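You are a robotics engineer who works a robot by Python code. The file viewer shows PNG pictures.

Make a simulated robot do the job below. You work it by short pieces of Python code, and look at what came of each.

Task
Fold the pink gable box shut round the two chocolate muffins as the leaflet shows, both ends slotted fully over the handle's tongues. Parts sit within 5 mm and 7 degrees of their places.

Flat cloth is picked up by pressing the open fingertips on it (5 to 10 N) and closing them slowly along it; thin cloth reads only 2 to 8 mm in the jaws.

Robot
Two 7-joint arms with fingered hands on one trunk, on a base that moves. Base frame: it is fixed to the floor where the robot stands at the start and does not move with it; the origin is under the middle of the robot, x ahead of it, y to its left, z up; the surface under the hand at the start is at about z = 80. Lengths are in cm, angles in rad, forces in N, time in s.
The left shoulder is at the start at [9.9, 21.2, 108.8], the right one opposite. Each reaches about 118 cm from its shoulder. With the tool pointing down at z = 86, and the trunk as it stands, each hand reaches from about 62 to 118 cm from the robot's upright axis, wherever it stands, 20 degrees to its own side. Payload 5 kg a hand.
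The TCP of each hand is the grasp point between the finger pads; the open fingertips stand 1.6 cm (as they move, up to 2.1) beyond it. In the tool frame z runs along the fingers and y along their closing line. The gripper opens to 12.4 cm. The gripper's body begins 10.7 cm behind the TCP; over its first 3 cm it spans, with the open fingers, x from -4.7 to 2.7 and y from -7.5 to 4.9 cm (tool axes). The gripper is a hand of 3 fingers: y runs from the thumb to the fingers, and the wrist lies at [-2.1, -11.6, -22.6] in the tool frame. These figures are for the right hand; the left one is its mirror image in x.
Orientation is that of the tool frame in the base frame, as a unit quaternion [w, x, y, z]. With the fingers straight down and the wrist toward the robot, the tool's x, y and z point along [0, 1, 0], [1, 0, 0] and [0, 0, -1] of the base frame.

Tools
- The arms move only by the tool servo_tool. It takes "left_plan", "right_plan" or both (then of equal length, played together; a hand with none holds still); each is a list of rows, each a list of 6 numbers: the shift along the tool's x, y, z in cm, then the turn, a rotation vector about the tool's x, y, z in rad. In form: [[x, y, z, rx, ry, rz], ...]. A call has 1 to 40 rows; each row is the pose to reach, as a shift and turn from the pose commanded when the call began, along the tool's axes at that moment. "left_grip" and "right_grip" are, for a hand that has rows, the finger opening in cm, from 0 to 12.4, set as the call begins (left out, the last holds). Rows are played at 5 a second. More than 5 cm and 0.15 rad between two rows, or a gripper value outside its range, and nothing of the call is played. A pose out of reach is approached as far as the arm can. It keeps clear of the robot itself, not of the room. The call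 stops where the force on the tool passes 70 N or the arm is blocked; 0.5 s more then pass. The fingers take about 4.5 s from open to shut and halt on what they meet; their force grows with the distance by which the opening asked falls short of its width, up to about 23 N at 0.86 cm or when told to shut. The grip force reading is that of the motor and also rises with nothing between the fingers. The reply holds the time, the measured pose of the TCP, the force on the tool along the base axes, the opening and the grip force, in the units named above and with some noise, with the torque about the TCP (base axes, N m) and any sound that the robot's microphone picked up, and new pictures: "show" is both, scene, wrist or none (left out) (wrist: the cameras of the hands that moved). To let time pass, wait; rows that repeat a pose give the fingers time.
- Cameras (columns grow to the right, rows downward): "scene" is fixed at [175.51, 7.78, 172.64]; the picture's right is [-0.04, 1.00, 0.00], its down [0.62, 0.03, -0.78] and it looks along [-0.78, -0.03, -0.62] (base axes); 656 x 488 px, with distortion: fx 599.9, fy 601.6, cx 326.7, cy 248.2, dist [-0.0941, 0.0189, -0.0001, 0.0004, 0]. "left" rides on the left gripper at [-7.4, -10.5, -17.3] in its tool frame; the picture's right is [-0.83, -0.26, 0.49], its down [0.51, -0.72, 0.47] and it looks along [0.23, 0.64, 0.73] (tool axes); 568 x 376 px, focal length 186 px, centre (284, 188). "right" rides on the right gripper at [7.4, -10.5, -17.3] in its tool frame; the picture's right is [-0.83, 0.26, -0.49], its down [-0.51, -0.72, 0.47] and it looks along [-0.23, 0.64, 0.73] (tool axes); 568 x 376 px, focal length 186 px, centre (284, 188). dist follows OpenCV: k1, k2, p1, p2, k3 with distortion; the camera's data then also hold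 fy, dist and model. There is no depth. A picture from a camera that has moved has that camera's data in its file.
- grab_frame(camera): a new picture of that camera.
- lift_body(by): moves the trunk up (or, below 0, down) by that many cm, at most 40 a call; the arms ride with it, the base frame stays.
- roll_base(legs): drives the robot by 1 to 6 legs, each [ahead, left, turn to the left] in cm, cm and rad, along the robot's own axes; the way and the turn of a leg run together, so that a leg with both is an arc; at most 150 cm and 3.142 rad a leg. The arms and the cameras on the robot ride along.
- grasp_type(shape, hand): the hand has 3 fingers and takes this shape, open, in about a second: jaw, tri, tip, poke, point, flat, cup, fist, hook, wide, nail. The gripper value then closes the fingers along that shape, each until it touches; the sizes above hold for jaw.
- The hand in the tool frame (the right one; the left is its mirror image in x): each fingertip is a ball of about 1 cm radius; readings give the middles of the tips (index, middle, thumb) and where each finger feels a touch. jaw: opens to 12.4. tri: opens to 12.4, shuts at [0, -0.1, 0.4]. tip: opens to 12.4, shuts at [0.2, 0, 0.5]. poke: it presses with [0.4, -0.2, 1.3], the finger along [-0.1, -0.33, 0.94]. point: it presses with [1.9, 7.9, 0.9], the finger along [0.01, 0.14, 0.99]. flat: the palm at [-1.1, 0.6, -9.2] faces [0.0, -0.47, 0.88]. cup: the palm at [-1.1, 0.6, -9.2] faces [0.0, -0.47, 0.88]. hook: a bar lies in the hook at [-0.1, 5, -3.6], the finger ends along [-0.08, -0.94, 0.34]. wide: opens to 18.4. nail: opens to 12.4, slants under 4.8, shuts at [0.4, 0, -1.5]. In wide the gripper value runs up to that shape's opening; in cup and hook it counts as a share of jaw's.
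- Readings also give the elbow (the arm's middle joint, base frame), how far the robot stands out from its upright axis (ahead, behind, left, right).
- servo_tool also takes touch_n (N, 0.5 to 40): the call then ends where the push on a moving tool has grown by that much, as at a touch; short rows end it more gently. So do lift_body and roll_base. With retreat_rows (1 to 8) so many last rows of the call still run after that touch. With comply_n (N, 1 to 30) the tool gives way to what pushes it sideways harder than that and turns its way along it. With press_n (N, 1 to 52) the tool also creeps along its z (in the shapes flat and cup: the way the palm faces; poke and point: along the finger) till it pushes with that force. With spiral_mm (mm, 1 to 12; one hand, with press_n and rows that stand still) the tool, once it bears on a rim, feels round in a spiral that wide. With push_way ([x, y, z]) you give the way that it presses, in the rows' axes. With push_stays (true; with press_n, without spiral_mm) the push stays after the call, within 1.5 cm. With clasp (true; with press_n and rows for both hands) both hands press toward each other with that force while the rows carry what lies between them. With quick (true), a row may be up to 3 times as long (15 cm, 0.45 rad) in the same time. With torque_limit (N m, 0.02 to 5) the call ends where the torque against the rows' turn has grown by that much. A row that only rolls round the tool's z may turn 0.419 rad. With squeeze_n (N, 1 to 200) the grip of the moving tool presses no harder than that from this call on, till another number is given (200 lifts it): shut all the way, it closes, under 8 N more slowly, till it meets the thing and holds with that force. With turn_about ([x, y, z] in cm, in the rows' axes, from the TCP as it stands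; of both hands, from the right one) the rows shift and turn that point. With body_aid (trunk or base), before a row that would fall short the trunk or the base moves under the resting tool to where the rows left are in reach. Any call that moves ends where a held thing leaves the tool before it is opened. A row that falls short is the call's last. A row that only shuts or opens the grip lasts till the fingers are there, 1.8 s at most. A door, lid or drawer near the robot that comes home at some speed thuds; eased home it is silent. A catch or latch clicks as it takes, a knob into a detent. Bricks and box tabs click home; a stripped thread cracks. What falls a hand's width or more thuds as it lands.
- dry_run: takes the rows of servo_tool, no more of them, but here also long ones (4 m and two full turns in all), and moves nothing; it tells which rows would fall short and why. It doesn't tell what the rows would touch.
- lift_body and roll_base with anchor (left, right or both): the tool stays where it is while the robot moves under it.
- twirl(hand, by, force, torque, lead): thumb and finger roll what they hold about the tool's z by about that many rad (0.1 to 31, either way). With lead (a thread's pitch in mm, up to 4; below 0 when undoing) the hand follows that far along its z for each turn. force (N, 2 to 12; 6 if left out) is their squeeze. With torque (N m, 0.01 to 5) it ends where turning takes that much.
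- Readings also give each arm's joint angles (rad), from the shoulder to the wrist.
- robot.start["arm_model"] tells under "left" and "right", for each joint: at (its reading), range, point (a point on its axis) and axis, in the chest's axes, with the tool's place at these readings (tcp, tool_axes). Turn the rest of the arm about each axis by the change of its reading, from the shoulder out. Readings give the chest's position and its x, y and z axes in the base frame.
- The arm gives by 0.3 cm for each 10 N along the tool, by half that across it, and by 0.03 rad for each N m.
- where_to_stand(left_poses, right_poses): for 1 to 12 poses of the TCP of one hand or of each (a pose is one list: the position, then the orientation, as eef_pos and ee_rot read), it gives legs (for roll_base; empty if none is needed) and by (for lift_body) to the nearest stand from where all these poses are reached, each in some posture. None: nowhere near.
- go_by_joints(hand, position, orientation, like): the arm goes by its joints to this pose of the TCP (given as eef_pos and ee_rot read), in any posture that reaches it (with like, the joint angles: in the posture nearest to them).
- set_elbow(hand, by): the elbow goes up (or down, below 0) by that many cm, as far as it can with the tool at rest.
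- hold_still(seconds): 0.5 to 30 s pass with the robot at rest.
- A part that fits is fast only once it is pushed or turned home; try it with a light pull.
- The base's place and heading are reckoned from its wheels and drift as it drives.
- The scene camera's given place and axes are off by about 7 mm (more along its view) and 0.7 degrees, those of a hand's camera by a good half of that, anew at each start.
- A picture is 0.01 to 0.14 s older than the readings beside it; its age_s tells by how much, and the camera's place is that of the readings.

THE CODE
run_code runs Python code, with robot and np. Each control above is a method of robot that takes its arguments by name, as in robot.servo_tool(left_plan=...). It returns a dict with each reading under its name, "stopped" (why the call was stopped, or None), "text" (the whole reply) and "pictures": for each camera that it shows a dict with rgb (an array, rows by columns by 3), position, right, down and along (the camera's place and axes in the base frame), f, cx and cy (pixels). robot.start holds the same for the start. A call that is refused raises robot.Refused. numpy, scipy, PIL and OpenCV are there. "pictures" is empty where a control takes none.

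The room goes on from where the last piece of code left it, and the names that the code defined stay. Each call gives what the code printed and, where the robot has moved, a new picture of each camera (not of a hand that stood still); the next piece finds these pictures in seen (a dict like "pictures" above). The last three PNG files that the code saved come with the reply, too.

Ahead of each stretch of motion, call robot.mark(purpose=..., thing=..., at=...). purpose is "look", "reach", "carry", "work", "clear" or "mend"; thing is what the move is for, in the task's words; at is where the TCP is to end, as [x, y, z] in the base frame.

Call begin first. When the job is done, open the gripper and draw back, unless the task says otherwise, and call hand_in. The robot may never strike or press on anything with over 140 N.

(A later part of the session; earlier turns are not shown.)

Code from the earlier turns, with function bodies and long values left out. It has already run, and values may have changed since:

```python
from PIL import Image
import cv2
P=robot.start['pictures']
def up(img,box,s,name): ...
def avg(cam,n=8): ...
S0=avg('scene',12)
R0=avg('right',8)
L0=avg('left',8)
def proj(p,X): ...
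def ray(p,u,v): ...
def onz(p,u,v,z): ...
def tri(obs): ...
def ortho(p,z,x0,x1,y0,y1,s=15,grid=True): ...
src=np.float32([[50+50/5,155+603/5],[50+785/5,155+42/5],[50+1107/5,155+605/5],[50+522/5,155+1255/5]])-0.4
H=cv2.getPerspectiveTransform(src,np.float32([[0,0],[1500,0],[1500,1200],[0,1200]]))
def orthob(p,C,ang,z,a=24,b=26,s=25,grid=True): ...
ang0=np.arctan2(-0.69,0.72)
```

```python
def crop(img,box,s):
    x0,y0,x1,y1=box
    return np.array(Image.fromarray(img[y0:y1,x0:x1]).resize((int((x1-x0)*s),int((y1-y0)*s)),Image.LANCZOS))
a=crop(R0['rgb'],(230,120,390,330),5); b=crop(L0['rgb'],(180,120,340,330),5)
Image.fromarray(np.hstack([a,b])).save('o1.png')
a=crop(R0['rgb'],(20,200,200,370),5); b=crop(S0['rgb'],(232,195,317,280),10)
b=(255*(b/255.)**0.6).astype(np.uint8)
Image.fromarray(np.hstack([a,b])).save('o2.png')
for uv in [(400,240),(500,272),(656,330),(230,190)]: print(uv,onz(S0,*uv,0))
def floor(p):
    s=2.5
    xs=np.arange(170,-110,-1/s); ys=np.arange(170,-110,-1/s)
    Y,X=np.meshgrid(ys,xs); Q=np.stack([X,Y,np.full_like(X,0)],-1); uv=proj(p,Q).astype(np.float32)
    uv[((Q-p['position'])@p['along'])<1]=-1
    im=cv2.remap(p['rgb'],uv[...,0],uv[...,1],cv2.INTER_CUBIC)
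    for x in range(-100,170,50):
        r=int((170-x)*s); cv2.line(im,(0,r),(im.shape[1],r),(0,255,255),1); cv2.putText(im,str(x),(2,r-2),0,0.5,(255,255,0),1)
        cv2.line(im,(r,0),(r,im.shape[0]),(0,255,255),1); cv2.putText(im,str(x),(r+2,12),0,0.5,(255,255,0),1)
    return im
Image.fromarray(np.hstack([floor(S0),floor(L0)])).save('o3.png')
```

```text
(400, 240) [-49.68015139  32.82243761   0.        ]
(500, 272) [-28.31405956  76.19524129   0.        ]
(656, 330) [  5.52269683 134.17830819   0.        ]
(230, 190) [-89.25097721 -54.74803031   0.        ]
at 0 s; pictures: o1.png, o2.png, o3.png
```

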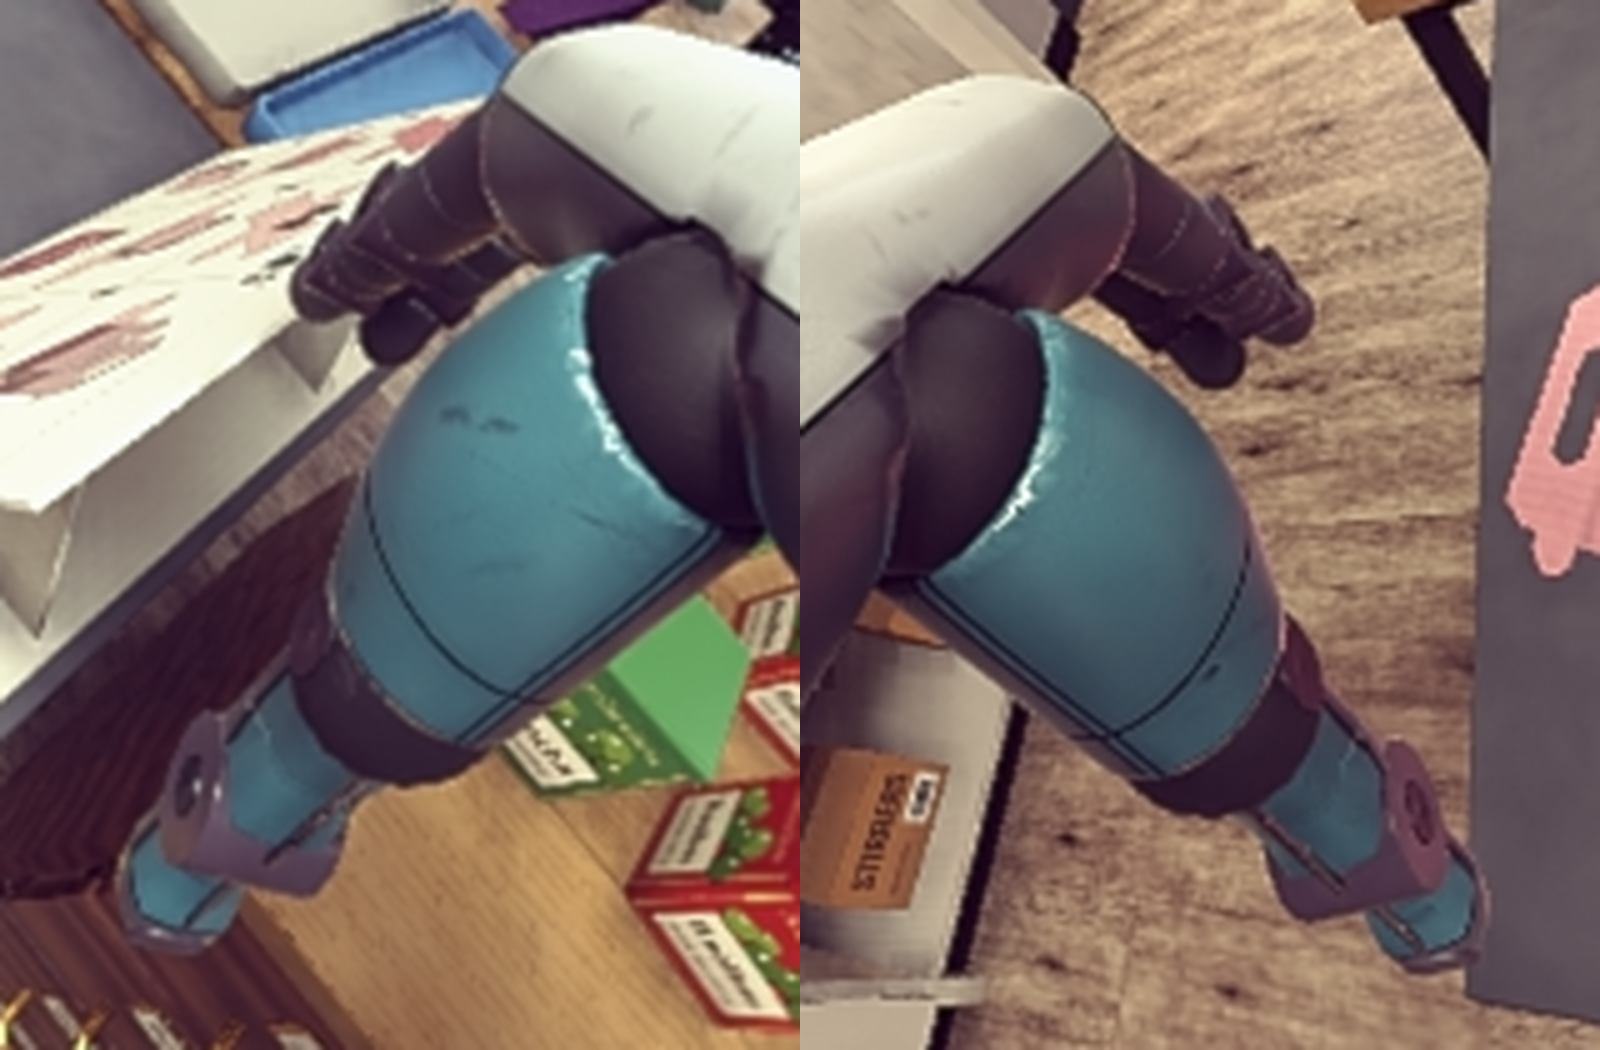

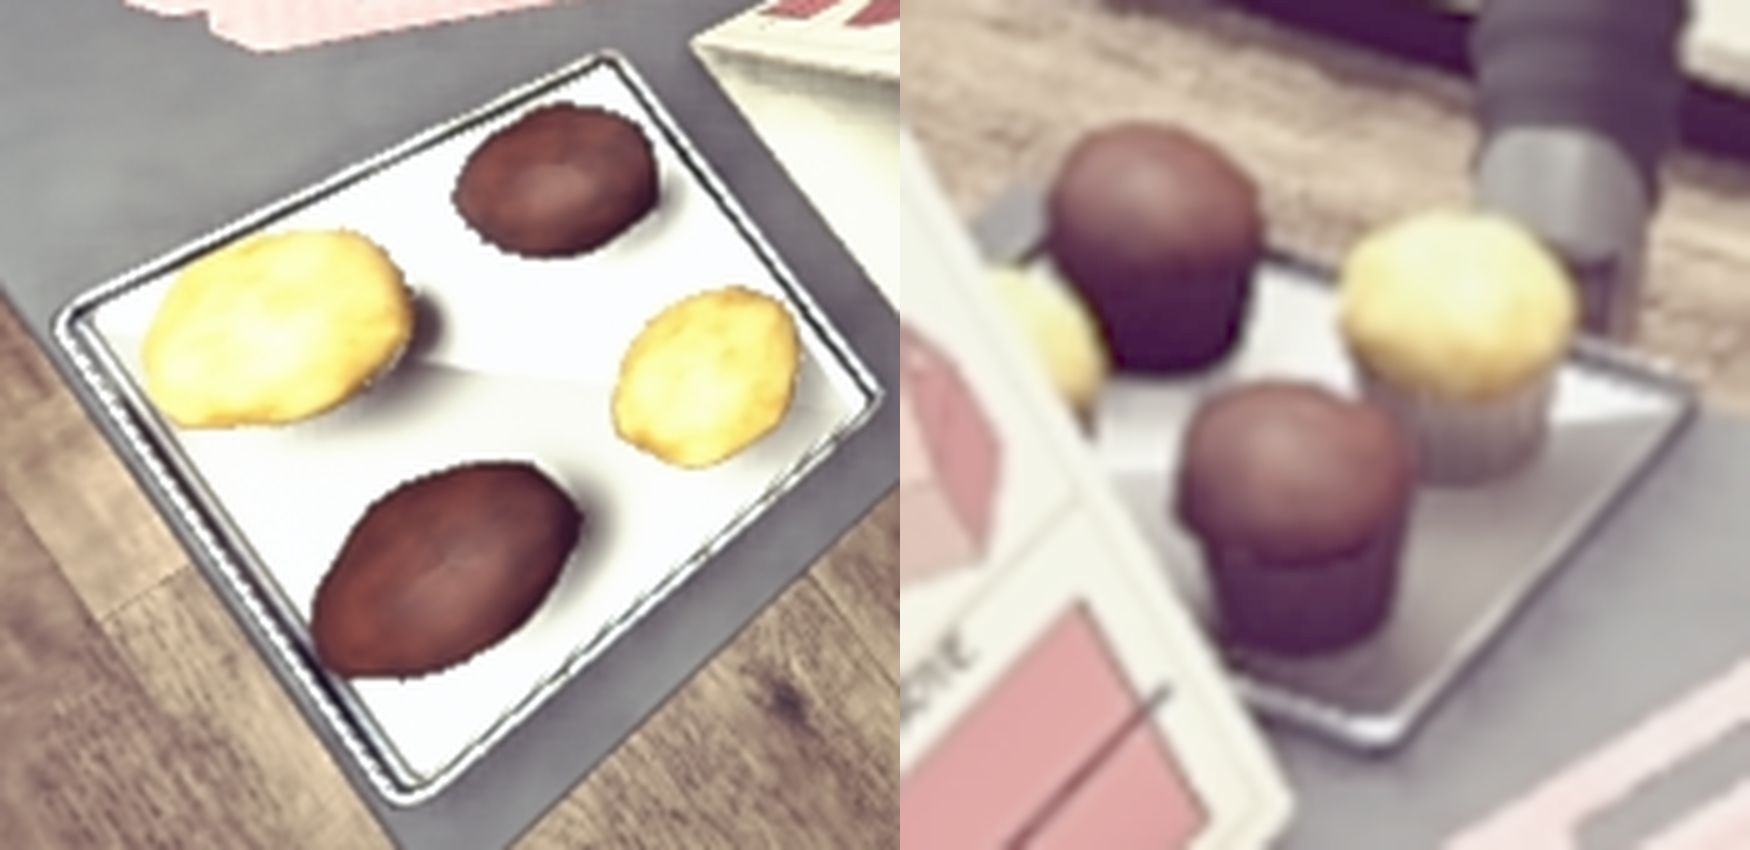

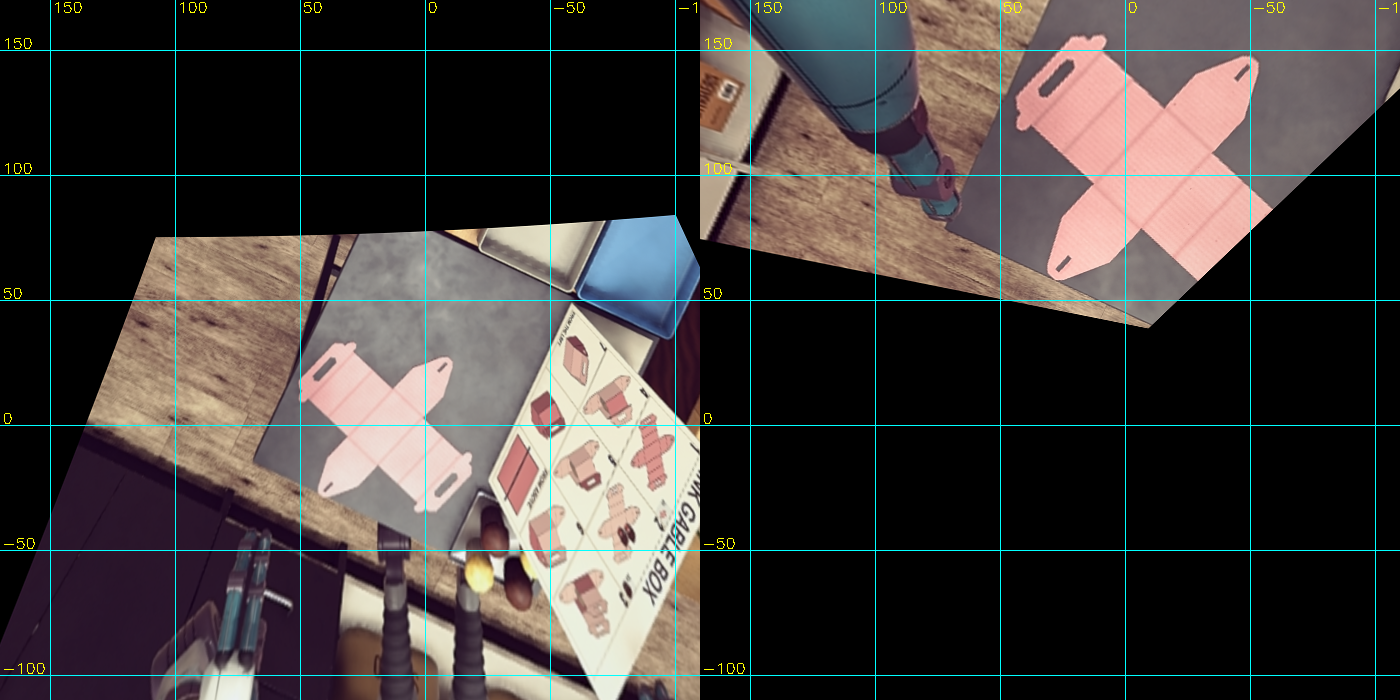

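```python
from scipy.spatial.transform import Rotation as Rot, Slerp
from scipy.optimize import least_squares
def c2p(x,y,x0,y0,s): return (x0+(x+.5)/s-.5,y0+(y+.5)/s-.5)
for n,(r,s) in dict(m1=((557,182),(1295-900,478)),m2=((447,570),(1155-900,215)),y1=((277,328),(1457-900,310))).items():
    print(n,tri([(R0,*c2p(*r,20,200,5)),(S0,*c2p(*s,232,195,10))]))
print('tray',tri([(R0,*c2p(610,52,20,200,5)),(S0,*c2p(1385-900,738,232,195,10))]),tri([(R0,*c2p(55,318,20,200,5)),(S0,*c2p(1695-900,392,232,195,10))]))
print('leaf bottom near',tri([(R0,158.5,208.5),(S0,271,275.5)]))
print('leaf top near',tri([(R0,242,221),(S0,206.5,163)]))
print('leaf bottom far',onz(S0,154,405.5,80))
Image.fromarray(np.hstack([ortho(R0,85,44,72,-28,2,25),ortho(S0,85,44,72,-28,2,25)])).save('o1.png')
AM=robot.start['arm_model']
def fk(h,q):
    m=AM[h]; R=np.eye(3); t=np.zeros(3); pts=[]
    for i in range(7):
        p=np.array(m['point'][i]); a=np.array(m['axis'][i]); a=a/np.linalg.norm(a)
        pts.append(R@p+t)
        Ri=Rot.from_rotvec(a*(q[i]-m['at'][i])).as_matrix()
        t=R@(p-Ri@p)+t; R=R@Ri
    return R@np.array(m['tcp'])+t, R@np.array(m['tool_axes']).T, np.array(pts)
st=robot.start
Cp=np.array(st['chest position']);CR=np.array(st['chest axes']).T
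for h in ['left','right']:
    p,R,pts=fk(h,st[h+'_joint angles']); print(Cp+CR@p,np.round(CR@R,2),np.round(Cp+pts@CR.T,1))
```

```text
m1 (array([ 62.46080421, -10.57166848,  84.18601189]), [array([-1. , -0.2]), array([-0.6,  0.2])])
m2 (array([ 51.66442027, -15.51375236,  84.08892342]), [array([-2.1, -0. ]), array([-1. ,  0.2])])
y1 (array([55.67297617, -7.30253703, 84.27686212]), [array([-1.5, -0.1]), array([-0.6,  0.2])])
tray (array([68.32848992, -7.92410879, 81.09401117]), [array([-0.8, -0.2]), array([-0.6,  0.2])]) (array([54.12772489, -1.42369255, 80.79354488]), [array([-0.7, -0. ]), array([-0.2,  0.1])])
leaf bottom near (array([70.33333786, -9.99914956, 80.49704311]), [array([-1.3, -0.3]), array([-1.1,  0.3])])
leaf top near (array([ 64.00900722, -23.79635779, 106.85503091]), [array([-6.4, -1.7]), array([-3.5, -0.5])])
leaf bottom far [107.84239681 -27.77157236  80.        ]
[ 79.52453806  30.70705791 104.16828218] [[-0.  1.  0.]
 [ 1.  0.  0.]
 [ 0.  0. -1.]] [[  9.8  12.9 108.8]
 [  9.8  21.3 108.8]
 [ 19.9  29.5 102.8]
 [ 45.8  47.7  91.3]
 [ 55.   44.1 102.1]
 [ 67.9  32.8 126.7]
 [ 71.2  32.8 122.3]]
[ 64.65368012 -28.76165806 109.97177611] [[ 0.  1.  0.]
 [ 1. -0. -0.]
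 [-0.  0. -1.]] [[  9.8 -12.7 108.8]
 [  9.8 -21.1 108.8]
 [ 17.3 -33.1 106.5]
 [ 37.1 -60.2 103.4]
 [ 44.1 -52.1 113.2]
 [ 53.  -30.9 132.5]
 [ 56.3 -30.9 128.1]]
at 0 s; pictures: o1.png
```

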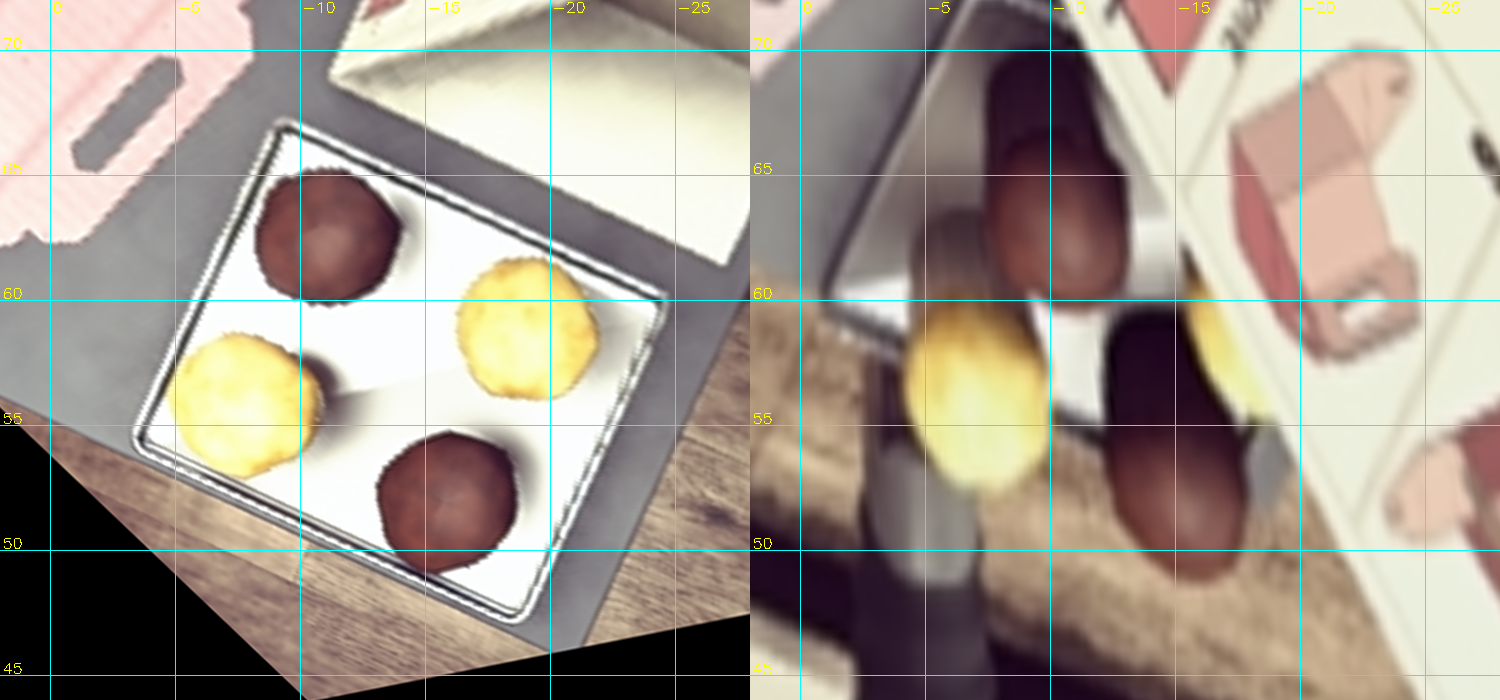

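```python
Z=np.array([0,0,1.])
BC=np.array([80.9,12.1,80.]); BA=ang0+0.008
def axes():
    return np.array([np.cos(BA),np.sin(BA),0]),np.array([-np.sin(BA),np.cos(BA),0])
def B(u,v,z):
    U,V=axes(); return BC+u*U+v*V+z*Z
def toB(X):
    U,V=axes(); d=np.asarray(X)-BC; return np.stack([d@U,d@V,d@Z],-1)
def Rdown(head):
    y=np.array([np.cos(head),np.sin(head),0]); z=-Z; return np.stack([np.cross(y,z),y,z],1)
def RB(head_deg,lu=0,lv=0):
    # heading of tool y in the box frame; lean of the hand's back toward +U (lu) and +V (lv), degrees
    U,V=axes()
    return Rot.from_rotvec(V*np.radians(lu)).as_matrix()@Rot.from_rotvec(-U*np.radians(lv)).as_matrix()@Rdown(BA+np.radians(head_deg))
def iks(h,P,R,Cp,CR,n=12,seed=0):
    rg=np.array(AM[h]['range']); Pl=CR.T@(P-Cp); Rl=CR.T@R; rng=np.random.default_rng(seed); out=[]
    mid=rg.mean(1); half=(rg[:,1]-rg[:,0])/2
    def f(q):
        p,Rr,_=fk(h,q); return np.r_[(p-Pl),30*Rot.from_matrix(Rl.T@Rr).as_rotvec(),0.3*((q-mid)/half)**3]
    for i in range(n):
        q0=np.array(AM[h]['at']) if i==0 else rng.uniform(rg[:,0],rg[:,1])
        s=least_squares(f,q0,bounds=(rg[:,0],rg[:,1]),max_nfev=40)
        if np.linalg.norm(s.fun[:6])<0.3:
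            out.append((np.minimum(s.x-rg[:,0],rg[:,1]-s.x).min(),s.x,Cp+CR@fk(h,s.x)[2][3]))
    return out
keyR={'m1':(np.array([62.5,-10.6,83.5]),Rdown(np.radians(35))),'m2':(np.array([51.7,-15.5,83.5]),Rdown(np.radians(28))),
 'place':(B(3.5,0,3.5),RB(90)),'pinch':(B(0,-19.6,0),RB(90)),'lift':(B(0,-8,12),RB(90,0,25)),'push':(B(0,-1.5,11),RB(90,0,-30)),
 'farp':(B(18.5,0,0),RB(90)),'farpush':(B(8.2,0,8.3),RB(90,30)),'nearp':(B(-18.5,0,0),RB(90)),'nearpush':(B(-8.2,0,8.3),RB(90,-30))}
keyL={'pinch':(B(0,19.6,0),RB(-90)),'lift':(B(0,8,12),RB(-90,0,-25)),'push':(B(0,1.5,11),RB(-90,0,30)),'hold':(B(0,0,13),RB(-90))}
import time
def evalst(x,y,th,dz):
    Rz=Rot.from_rotvec([0,0,th]).as_matrix(); cp=np.array([x,y,dz])+Rz@np.array([8.4,0,110]); cr=Rz@CR
    print('stance',np.round([x,y,th,dz],2))
    for h,K in (('right',keyR),('left',keyL)):
        for k,(P_,R_) in K.items():
            o=iks(h,P_,R_,cp,cr,n=1)
            print('  ',h,k,[(round(m,2),np.round(q,1).tolist(),np.round(e).tolist()) for m,q,e in o])
t=time.time()
evalst(0,0,0,0);evalst(0,0,0,20)
s=B(-76,0,0); evalst(s[0],s[1],BA,0); evalst(s[0],s[1],BA,20)
print(time.time()-t)
def quat(R):
    q=Rot.from_matrix(R).as_quat(); return [q[3],q[0],q[1],q[2]]
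def pl(P_,R_): return [float(a) for a in list(P_)+quat(R_)]
print(robot.where_to_stand(left_poses=[pl(*v) for v in keyL.values()],right_poses=[pl(*v) for v in keyR.values()]))
```

```text
stance [0 0 0 0]
   right m1 [(np.float64(0.22), [2.0, 1.0, -1.5, 2.3, -2.1, 1.1, -2.4], [38.0, -60.0, 105.0])]
   right m2 []
   right place [(np.float64(0.25), [2.2, 0.4, -1.6, 1.6, -1.8, 0.9, -2.7], [55.0, -38.0, 108.0])]
   right pinch [(np.float64(0.42), [2.1, 0.8, -1.6, 2.1, -2.0, 1.0, -2.5], [45.0, -53.0, 105.0])]
   right lift [(np.float64(0.21), [2.3, 0.4, -1.5, 1.5, -1.6, 1.5, -2.8], [56.0, -35.0, 114.0])]
   right push [(np.float64(0.44), [2.0, 0.6, -1.5, 1.9, -2.4, 0.6, -2.3], [50.0, -47.0, 102.0])]
   right farp []
   right farpush []
   right nearp [(np.float64(0.64), [2.2, 0.2, -1.7, 1.8, -2.1, 1.0, -2.2], [57.0, -29.0, 107.0])]
   right nearpush [(np.float64(0.58), [2.4, 0.2, -1.8, 1.8, -2.3, 1.3, -2.3], [57.0, -28.0, 117.0])]
   left pinch []
   left lift [(np.float64(0.34), [2.3, 0.5, -1.6, 1.2, 1.8, -1.7, -1.6], [53.0, 43.0, 113.0])]
   left push [(np.float64(0.0), [2.1, 0.4, -1.3, 0.7, 2.5, -2.0, -1.7], [55.0, 37.0, 103.0])]
   left hold [(np.float64(0.25), [2.2, 0.5, -1.4, 1.2, 2.2, -1.8, -1.6], [53.0, 42.0, 109.0])]
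stance [ 0  0  0 20]
   right m1 [(np.float64(0.35), [1.7, 1.0, -1.6, 2.2, -2.5, 0.9, -2.3], [37.0, -59.0, 115.0])]
   right m2 [(np.float64(0.1), [1.3, 1.1, -1.3, 2.4, -2.7, 1.0, -2.2], [25.0, -63.0, 112.0])]
   right place [(np.float64(0.35), [2.1, 0.4, -1.9, 1.4, -2.0, 0.6, -2.7], [55.0, -35.0, 122.0])]
   right pinch [(np.float64(0.5), [1.9, 0.7, -1.8, 1.9, -2.4, 0.7, -2.5], [45.0, -51.0, 116.0])]
   right lift [(np.float64(0.23), [2.1, 0.4, -1.7, 1.5, -1.7, 1.2, -2.8], [56.0, -35.0, 124.0])]
   right push [(np.float64(0.18), [1.6, 0.6, -1.3, 1.8, -2.7, 0.5, -2.5], [45.0, -44.0, 106.0])]
   right farp []
   right farpush []
   right nearp [(np.float64(0.45), [1.9, 0.2, -1.8, 1.6, -2.4, 0.9, -2.2], [56.0, -27.0, 115.0])]
   right nearpush [(np.float64(0.31), [2.2, 0.2, -2.0, 1.7, -2.5, 1.2, -2.2], [58.0, -25.0, 126.0])]
   left pinch []
   left lift [(np.float64(0.51), [2.0, 0.5, -1.5, 1.2, 1.7, -1.5, -1.7], [52.0, 42.0, 122.0])]
   left push [(np.float64(0.0), [1.9, 0.3, -1.4, 0.4, 2.3, -2.0, -2.1], [55.0, 30.0, 115.0])]
   left hold [(np.float64(0.4), [2.0, 0.5, -1.4, 1.1, 2.0, -1.6, -1.7], [52.0, 41.0, 119.0])]
stance [25.61 64.24 -0.76  0.  ]
   right m1 []
   right m2 []
   right place []
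   right pinch []
   right lift []
   right push [(np.float64(0.06), [2.7, 0.6, -2.4, 1.6, -2.8, -0.7, -1.9], [27.0, -2.0, 125.0])]
   right farp []
   right farpush []
   right nearp []
   right nearpush [(np.float64(0.0), [2.8, 0.6, -2.3, 2.2, -2.0, 0.3, -3.0], [25.0, 0.0, 131.0])]
   left pinch [(np.float64(0.69), [1.8, 0.9, -1.1, 1.6, 1.8, -1.3, -0.9], [94.0, 76.0, 97.0])]
   left lift [(np.float64(0.43), [2.2, 0.6, -1.4, 1.6, 1.7, -1.6, -0.5], [94.0, 60.0, 109.0])]
   left push [(np.float64(0.78), [1.6, 0.6, -0.7, 1.6, 1.9, -1.2, -0.8], [89.0, 67.0, 86.0])]
   left hold [(np.float64(0.64), [2.0, 0.6, -1.1, 1.6, 1.7, -1.4, -0.6], [93.0, 61.0, 101.0])]
stance [25.61 64.24 -0.76 20.  ]
   right m1 []
   right m2 []
   right place []
   right pinch []
   right lift []
   right push [(np.float64(0.14), [2.4, 0.6, -2.4, 1.5, -2.7, -0.7, -2.2], [32.0, -4.0, 133.0])]
   right farp []
   right farpush []
   right nearp []
   right nearpush [(np.float64(0.13), [2.3, 0.7, -2.1, 2.1, -2.6, 0.4, -2.9], [27.0, -5.0, 130.0])]
   left pinch [(np.float64(0.82), [1.5, 0.8, -1.1, 1.4, 1.7, -1.2, -1.1], [90.0, 75.0, 107.0])]
   left lift [(np.float64(0.5), [1.8, 0.5, -1.2, 1.6, 1.4, -1.5, -0.6], [91.0, 61.0, 114.0])]
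   left push [(np.float64(0.82), [1.3, 0.5, -0.7, 1.5, 1.8, -1.2, -1.1], [84.0, 68.0, 98.0])]
   left hold [(np.float64(0.73), [1.7, 0.5, -1.1, 1.6, 1.5, -1.3, -0.7], [90.0, 63.0, 108.0])]
2.2521591186523438
{'stopped': None, 'text': 'legs: [[15.0, 30.0, 0.0], [0.0, 0.0, -0.262]]\nby: -10.0', 'legs': [[15.0, 30.0, 0.0], [0.0, 0.0, -0.262]], 'by': -10.0, 'pictures': {}}
at 0 s; pictures: scene
```

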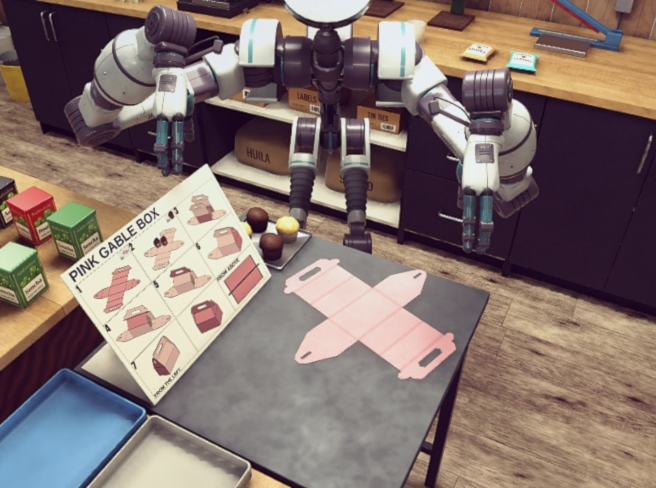

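```python
def ik1(h,P,R,Cp,CR,q0,w=0.3):
    rg=np.array(AM[h]['range']); Pl=CR.T@(P-Cp); Rl=CR.T@R
    mid=rg.mean(1); half=(rg[:,1]-rg[:,0])/2
    def f(q):
        p,Rr,_=fk(h,q); return np.r_[(p-Pl),30*Rot.from_matrix(Rl.T@Rr).as_rotvec(),w*((q-mid)/half)**3]
    s=least_squares(f,np.clip(q0,rg[:,0]+1e-3,rg[:,1]-1e-3),bounds=(rg[:,0],rg[:,1]),max_nfev=60)
    return np.linalg.norm(s.fun[:6]),np.minimum(s.x-rg[:,0],rg[:,1]-s.x).min(),s.x,Cp+CR@fk(h,s.x)[2][3]
def evalR(x,y,th,dz):
    Rz=Rot.from_rotvec([0,0,th]).as_matrix(); cp=np.array([x,y,dz])+Rz@np.array([8.4,0,110]); cr=Rz@CR
    print('stance',np.round([x,y,th,dz],2))
    for k,(P_,R_) in keyR.items():
        e,m,q,el=ik1('right',P_,R_,cp,cr,np.array([1.5,0.8,-1.1,1.4,1.7,-1.2,0.9]))
        print('  ',k,round(e,2),round(m,2),np.round(q,1),np.round(el))
s=B(-76,0,0); evalR(s[0],s[1],BA,20)
s=B(-74,-8,0); evalR(s[0],s[1],BA,15)
# leaflet top corner from the scene ray and the stand's end plane
a=np.array([70.3,-10,80]); n=np.array([107.8,-27.8,80])-a; n/=np.linalg.norm(n)
d=ray(S0,206.5,163); print(S0['position']+d*((a-S0['position'])@n)/(d@n))
d=ray(S0,59.5,275); print(S0['position']+d*((np.array([107.8,-27.8,80])-S0['position'])@n)/(d@n))
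```

```text
stance [25.61 64.24 -0.76 20.  ]
   m1 0.0 0.82 [ 1.5  0.9 -1.   1.4  1.7 -1.2 -1.1] [ 14.  -1. 109.]
   m2 0.0 0.83 [ 1.3  1.  -0.8  1.5  1.7 -1.2 -1.1] [  5.   0. 110.]
   place 0.0 0.86 [ 1.6  0.5 -1.2  1.4  1.6 -1.2 -0.9] [ 33.   2. 107.]
   pinch 0.0 0.82 [ 1.5  0.8 -1.1  1.4  1.7 -1.2 -1.1] [ 18.  -1. 107.]
   lift 0.0 0.65 [ 2.   0.6 -1.5  1.6  1.5 -1.4 -0.6] [ 33.  -3. 120.]
   push 0.0 0.82 [ 1.3  0.5 -0.7  1.5  1.8 -1.2 -1.1] [25.  6. 98.]
   farp 0.01 0.45 [ 1.8  0.1 -1.   0.5  1.6 -1.3 -1.4] [ 50.  10. 111.]
   farpush 0.01 0.37 [ 1.9  0.1 -1.2  0.5  1.9 -1.6 -1. ] [ 49.   8. 114.]
   nearp 0.0 0.54 [ 1.4  0.7 -1.2  2.   1.3 -1.  -0.5] [ 19.   1. 103.]
   nearpush 0.0 0.44 [ 1.4  0.7 -1.1  2.1  0.9 -0.9 -0.5] [ 19.   1. 104.]
stance [21.58 57.05 -0.76 15.  ]
   m1 0.0 0.86 [ 1.6  0.9 -1.   1.6  1.6 -1.1 -0.8] [ 11. -10. 106.]
   m2 0.0 0.82 [ 1.4  1.1 -0.9  1.7  1.7 -1.1 -0.9] [  1.  -8. 107.]
   place 0.0 0.81 [ 1.7  0.4 -1.2  1.4  1.5 -1.1 -0.7] [ 33.  -5. 104.]
   pinch 0.0 0.85 [ 1.6  0.7 -1.1  1.6  1.6 -1.2 -0.9] [ 17.  -9. 103.]
   lift 0.0 0.62 [ 2.1  0.5 -1.5  1.6  1.5 -1.4 -0.5] [ 34.  -9. 118.]
   push 0.0 0.87 [ 1.4  0.5 -0.7  1.6  1.7 -1.1 -0.9] [24. -1. 94.]
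   farp 0.0 0.5 [ 1.8  0.1 -1.1  0.7  1.6 -1.2 -1.2] [ 46.   3. 107.]
   farpush 0.0 0.43 [ 1.9  0.1 -1.2  0.7  1.9 -1.6 -0.9] [ 46.   2. 110.]
   nearp 0.0 0.49 [ 1.5  0.6 -1.3  2.   1.2 -1.1 -0.3] [22. -6. 99.]
   nearpush 0.0 0.41 [ 1.6  0.6 -1.2  2.1  0.8 -1.  -0.3] [ 23.  -7. 101.]
[ 64.12637085 -23.00624118 106.82983626]
[101.46271983 -41.1510116  106.48664112]
at 0 s; pictures: none, as the robot has not moved
```

```python
LAST=dict(robot.start)
def upd(r):
    LAST.update({k:v for k,v in r.items() if k!='pictures'}); return r
s=B(-73,-4,0); print(s,BA)
robot.mark(purpose='reach',thing='chocolate muffin',at=[53,-6,128])
r=upd(robot.lift_body(by=18)); print(r['text'])
```

```text
[25.04804965 59.27583748 80.        ] -0.7561247773733871
time: 2.8
left_eef_pos: [79.62, 30.71, 121.97]
left_ee_rot: [-0.001, 0.707, 0.707, -0.001]
left_wrist_force: [0.6, 0.1, -0.7]
left_moment: [-0.04, -0.01, 0.03]
left_finger_gap: 12.38
left_gripper_force: 0.1
left_shape: jaw
left_fingertips: [[-0.89, 7.14, 0.4], [1.64, 7.15, 0.51], [0.03, -7.16, 0.17]]
left_joint angles: [1.504, 0.564, -0.302, 1.733, 0.684, -1.948, 0.368]
left_elbow: [44.28, 45.72, 109.56]
right_eef_pos: [64.79, -28.85, 127.75]
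right_ee_rot: [0.0, 0.707, 0.707, -0.002]
right_wrist_force: [-0.1, -0.1, 0.3]
right_moment: [0.0, 0.03, -0.01]
right_finger_gap: 12.39
right_gripper_force: 0.1
right_shape: jaw
right_fingertips: [[0.9, 7.09, 0.33], [-1.62, 7.24, 0.48], [-0.02, -7.23, 0.26]]
right_joint angles: [1.815, 1.016, -0.744, 2.068, -1.897, 1.82, -2.309]
right_elbow: [33.95, -60.64, 123.84]
trunk travel left (down, up): [-45.7, 10.7]
robot x, y, heading: [-0.18, 0.13, 0.001]
stands out: [89.2, 26.0, 54.9, 70.1]
chest position: [4.86, -0.02, 127.29]
chest axes: [[0.9055, 0.0, -0.4242], [0.0, 1.0, 0.0], [0.4242, 0.0, 0.9055]]
at 3 s; pictures: scene, right, left
```

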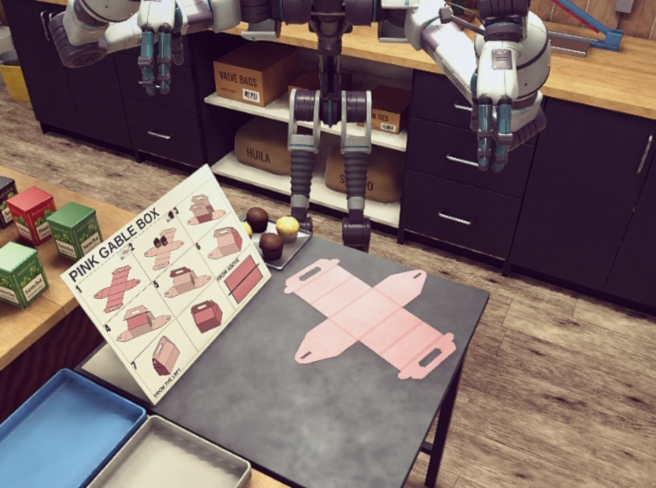

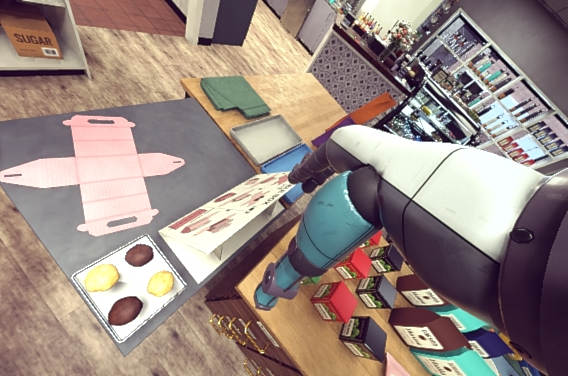

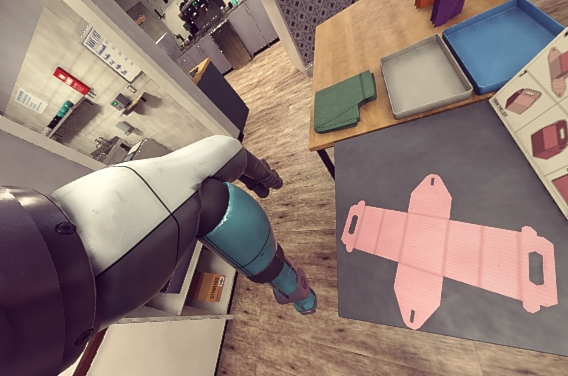

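```python
R1=avg('right',6); L1=avg('left',6)
s=B(-71,-4,0); d=s[:2]-np.array([-0.18,0.13]); th=BA
Vm=np.array([[np.sin(th),-(1-np.cos(th))],[1-np.cos(th),np.sin(th)]])/th
leg=np.linalg.solve(Vm,d); print(leg)
r=upd(robot.roll_base(legs=[[float(leg[0]),float(leg[1]),float(th)]])); print(r['text'])
```

```text
[ 3.55745556 65.08233937]
time: 9.2
left_eef_pos: [104.75, 24.39, 122.18]
left_ee_rot: [0.0, 0.919, 0.394, 0.001]
left_wrist_force: [0.1, 0.1, 0.8]
left_moment: [-0.02, -0.01, 0.02]
left_finger_gap: 12.38
left_gripper_force: 0.0
left_shape: jaw
left_fingertips: [[-0.89, 7.14, 0.4], [1.64, 7.15, 0.51], [0.03, -7.16, 0.17]]
left_joint angles: [1.506, 0.564, -0.302, 1.733, 0.684, -1.948, 0.368]
left_elbow: [89.92, 59.68, 109.86]
right_eef_pos: [53.08, -8.47, 127.83]
right_ee_rot: [-0.001, 0.92, 0.393, -0.001]
right_wrist_force: [0.8, 0.2, -0.3]
right_moment: [-0.04, 0.01, 0.01]
right_finger_gap: 12.39
right_gripper_force: 0.1
right_shape: jaw
right_fingertips: [[0.9, 7.09, 0.33], [-1.62, 7.24, 0.48], [-0.02, -7.23, 0.26]]
right_joint angles: [1.817, 1.016, -0.744, 2.066, -1.899, 1.82, -2.309]
right_elbow: [8.99, -10.42, 123.7]
trunk travel left (down, up): [-45.6, 10.7]
robot x, y, heading: [25.88, 57.01, -0.762]
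stands out: [89.1, 26.0, 54.9, 70.1]
chest position: [29.58, 53.96, 127.12]
chest axes: [[0.6556, -0.6252, -0.4235], [0.69, 0.7238, -0.0003], [0.3067, -0.292, 0.9059]]
at 9 s; pictures: scene, right, left
```

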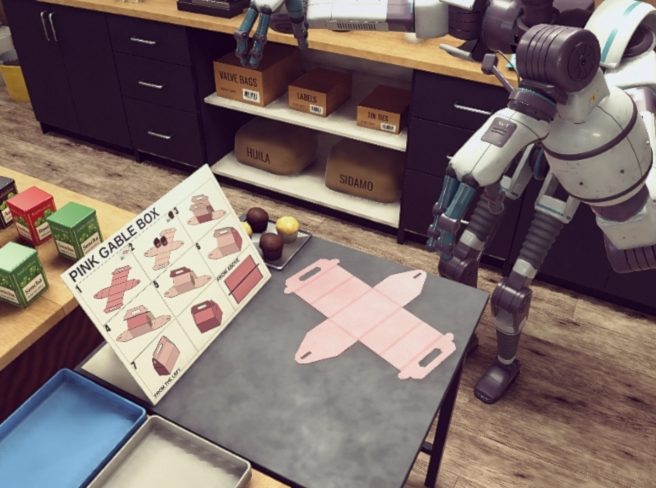

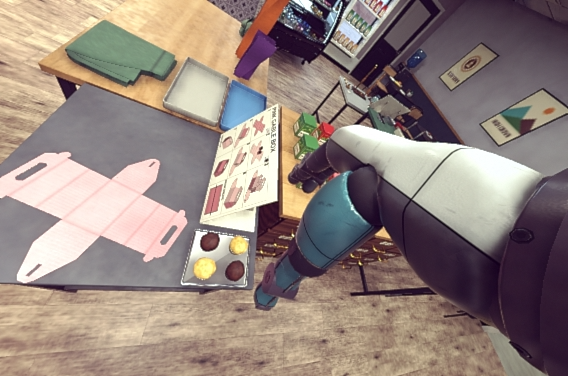

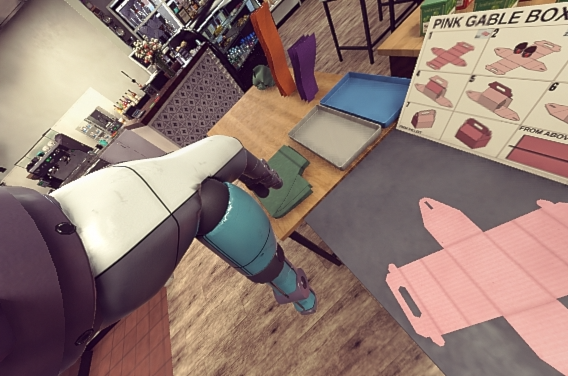

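```python
R2=avg('right',6); L2=avg('left',6)
Image.fromarray(np.hstack([ortho(L2,80,45,115,-35,40,10),ortho(R2,80,45,115,-35,40,10)])).save('o2.png')
Image.fromarray(crop(L2['rgb'],(390,0,568,190),7)).save('o1.png')
def chest(): return np.array(LAST['chest position']),np.array(LAST['chest axes']).T
cp,cr=chest()
for k,(P_,R_) in keyR.items():
    e,m,q,el=ik1('right',P_,R_,cp,cr,np.array([1.5,0.8,-1.1,1.4,1.7,-1.2,-0.9])); print('  ',k,round(e,2),round(m,2),np.round(q,1),np.round(el))
Pt=np.array([59,-6,114.]); Rt=Rdown(np.radians(35))
e,m,qt,el=ik1('right',Pt,Rt,cp,cr,np.array([1.5,0.8,-1.1,1.4,1.7,-1.2,-0.9])); print(e,m,qt,el)
q0=np.array(LAST['right_joint angles'])
for t in np.linspace(0,1,11):
    p,R,pts=fk('right',q0+(qt-q0)*t); print(round(t,1),np.round(cp+cr@p),np.round(cp+cr@pts[5]))
```

```text
m1 0.0 0.86 [ 1.3  0.9 -1.   1.5  1.7 -1.2 -0.9] [ 12.  -6. 107.]
   m2 0.0 0.88 [ 1.2  1.1 -0.8  1.6  1.7 -1.1 -1. ] [  2.  -5. 108.]
   place 0.0 0.85 [ 1.5  0.4 -1.2  1.4  1.5 -1.1 -0.8] [ 33.  -3. 106.]
   pinch 0.0 0.85 [ 1.4  0.8 -1.1  1.5  1.6 -1.2 -1. ] [ 17.  -6. 105.]
   lift 0.0 0.66 [ 1.8  0.5 -1.5  1.6  1.5 -1.3 -0.5] [ 33.  -7. 119.]
   push 0.0 0.88 [ 1.2  0.5 -0.7  1.6  1.8 -1.1 -1. ] [24.  2. 95.]
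   farp 0.0 0.52 [ 1.6  0.1 -1.1  0.7  1.6 -1.2 -1.2] [ 47.   5. 108.]
   farpush 0.0 0.43 [ 1.7  0.1 -1.2  0.7  1.9 -1.6 -0.9] [ 47.   3. 112.]
   nearp 0.0 0.5 [ 1.3  0.7 -1.3  2.   1.2 -1.  -0.4] [ 21.  -3. 101.]
   nearpush 0.0 0.41 [ 1.3  0.7 -1.2  2.1  0.8 -1.  -0.4] [ 21.  -4. 102.]
0.0008659588746625234 0.6528848329762451 [ 1.82938271  1.0305076  -1.11529182  1.79499739  1.91953895 -1.35424517
 -0.61371129] [  8.82092484  -9.89611497 122.98174844]
0.0 [ 53.  -8. 128.] [ 43.  -2. 150.]
0.1 [ 59.   2. 129.] [ 44.  -3. 149.]
0.2 [ 62.  11. 136.] [ 45.  -4. 148.]
0.3 [ 63.  13. 146.] [ 46.  -6. 147.]
0.4 [ 65.   8. 155.] [ 47.  -7. 146.]
0.5 [ 68.  -2. 159.] [ 48.  -8. 144.]
0.6 [ 71. -13. 155.] [ 49.  -9. 143.]
0.7 [ 72. -21. 144.] [ 49. -11. 141.]
0.8 [ 71. -21. 130.] [ 50. -12. 140.]
0.9 [ 67. -15. 119.] [ 50. -13. 138.]
1.0 [ 59.  -6. 114.] [ 51. -14. 137.]
at 9 s; pictures: o2.png, o1.png
```

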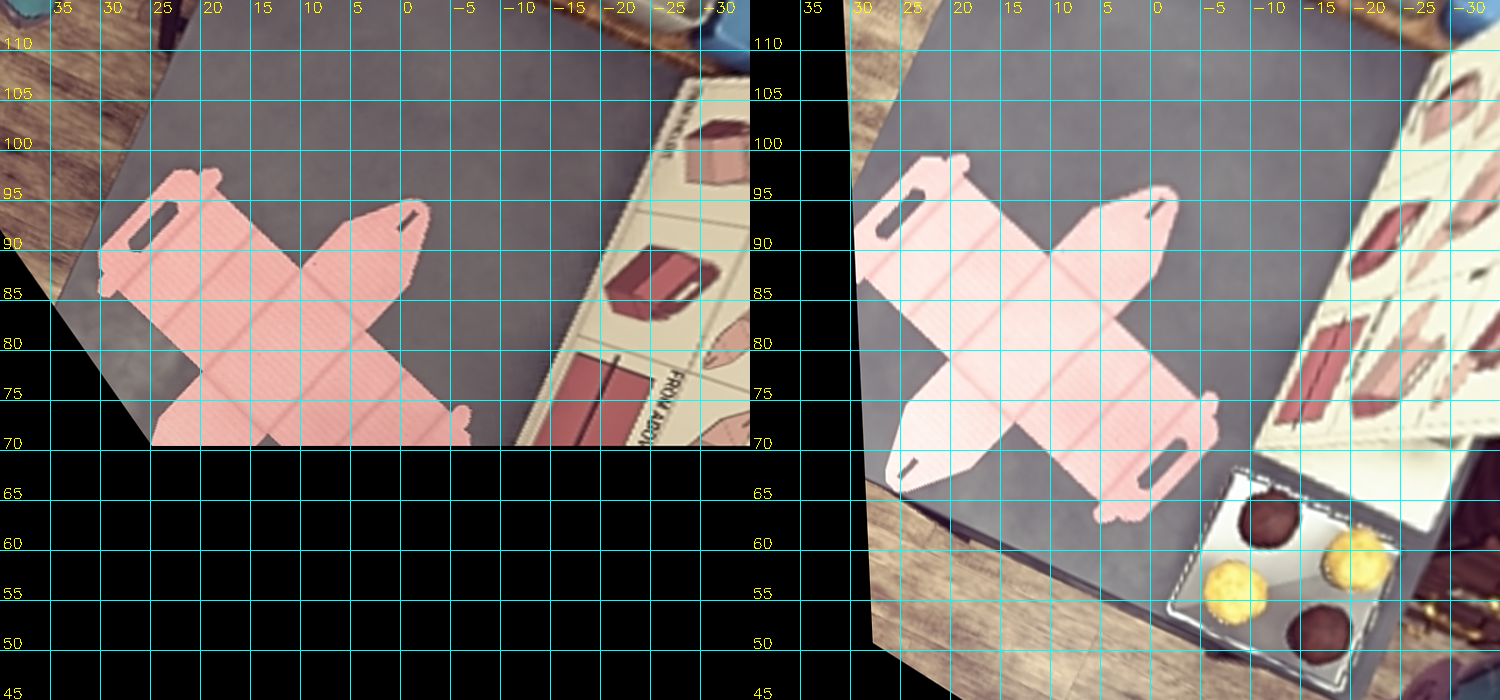

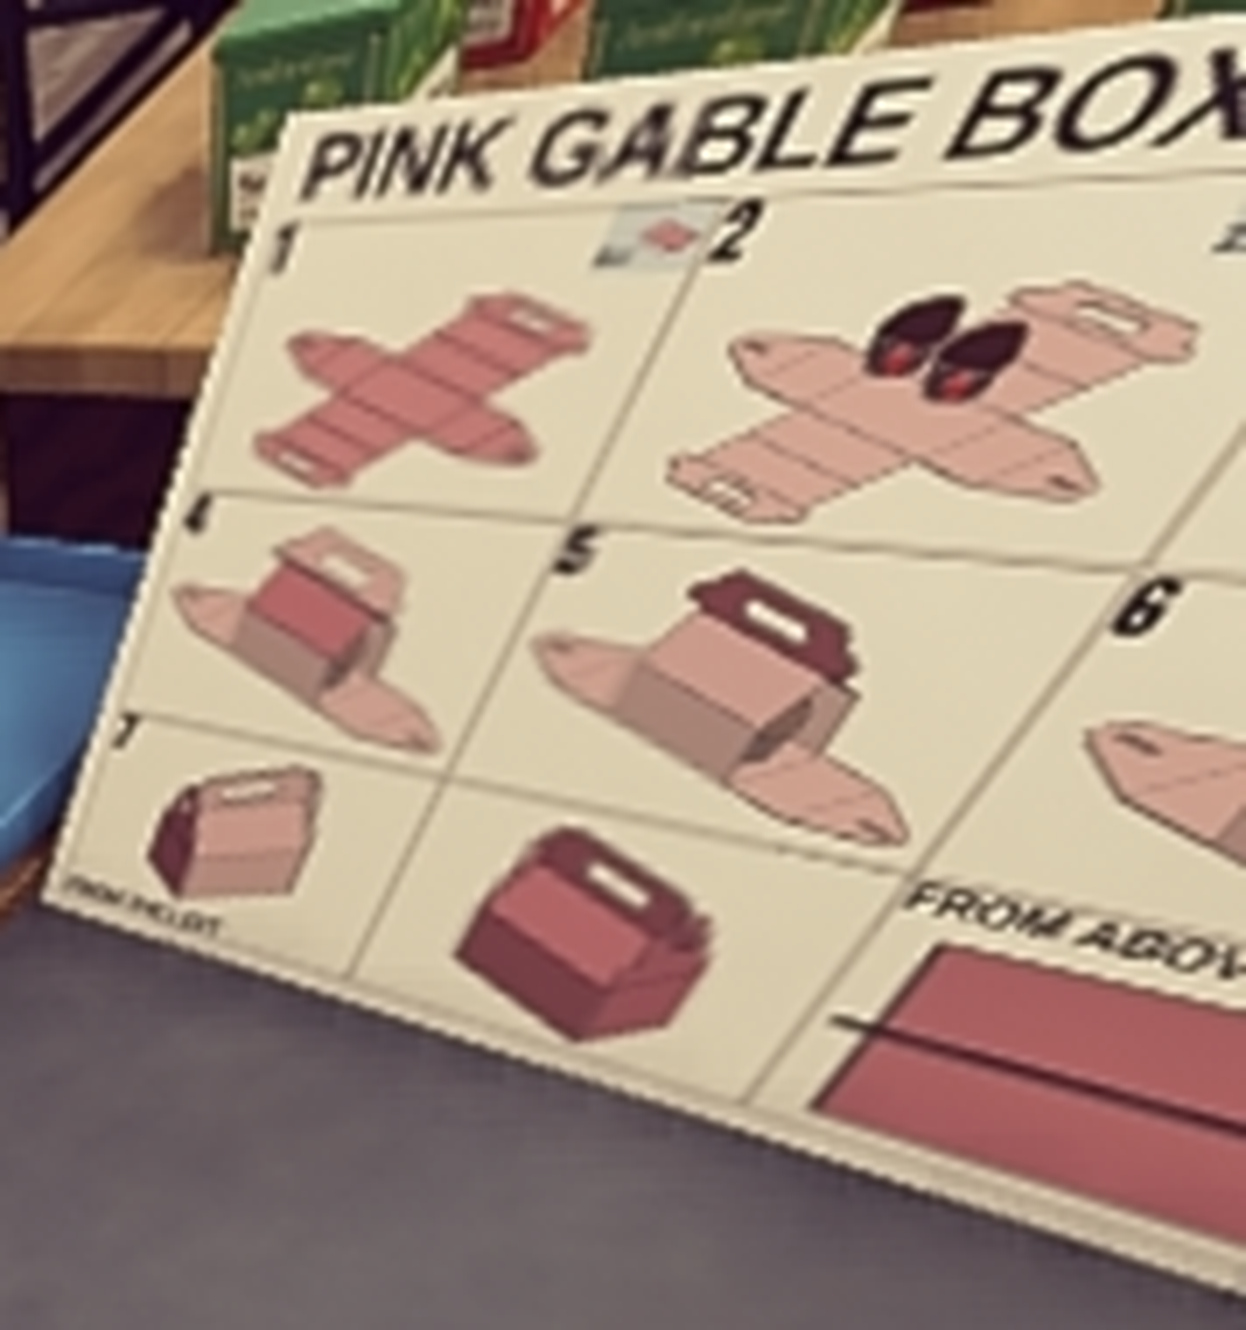

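```python
Pt=np.array([59,-6,117.]); Rt=Rdown(np.radians(35))
e,m,qt,el=ik1('right',Pt,Rt,cp,cr,np.array([1.5,0.8,-1.1,1.4,1.7,-1.2,-0.9]))
robot.mark(purpose='reach',thing='chocolate muffin',at=[62.4,-10.8,83.5])
try:
    r=upd(robot.go_by_joints(hand='right',position=Pt.tolist(),orientation=[float(a) for a in quat(Rt)],like=qt.tolist())); print(r['text'])
except robot.Refused as ex: print('refused',ex)
```

```text
time: 16.4
left_eef_pos: [104.7, 24.37, 122.21]
left_ee_rot: [0.0, 0.919, 0.394, 0.001]
left_wrist_force: [0.1, -0.5, 0.3]
left_moment: [-0.03, -0.03, -0.01]
left_finger_gap: 12.38
left_gripper_force: 0.0
left_shape: jaw
left_fingertips: [[-0.89, 7.14, 0.4], [1.64, 7.15, 0.51], [0.03, -7.16, 0.17]]
left_joint angles: [1.501, 0.564, -0.302, 1.733, 0.682, -1.946, 0.368]
left_elbow: [89.6, 59.69, 109.9]
right_eef_pos: [58.94, -5.99, 117.07]
right_ee_rot: [0.002, 0.461, 0.887, 0.0]
right_wrist_force: [-0.4, -0.1, -0.7]
right_moment: [0.01, -0.01, 0.04]
right_finger_gap: 12.4
right_gripper_force: 0.1
right_shape: jaw
right_fingertips: [[0.9, 7.09, 0.33], [-1.62, 7.24, 0.48], [-0.02, -7.23, 0.26]]
right_joint angles: [1.831, 1.011, -1.058, 1.785, 1.918, -1.407, -0.586]
right_elbow: [9.81, -10.17, 123.14]
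trunk travel left (down, up): [-45.6, 10.7]
robot x, y, heading: [25.88, 57.01, -0.762]
stands out: [89.1, 26.0, 54.9, 69.3]
chest position: [29.62, 53.83, 127.49]
chest axes: [[0.6565, -0.626, -0.421], [0.6901, 0.7237, 0.0], [0.3046, -0.2905, 0.9071]]
at 16 s; pictures: scene, right
```

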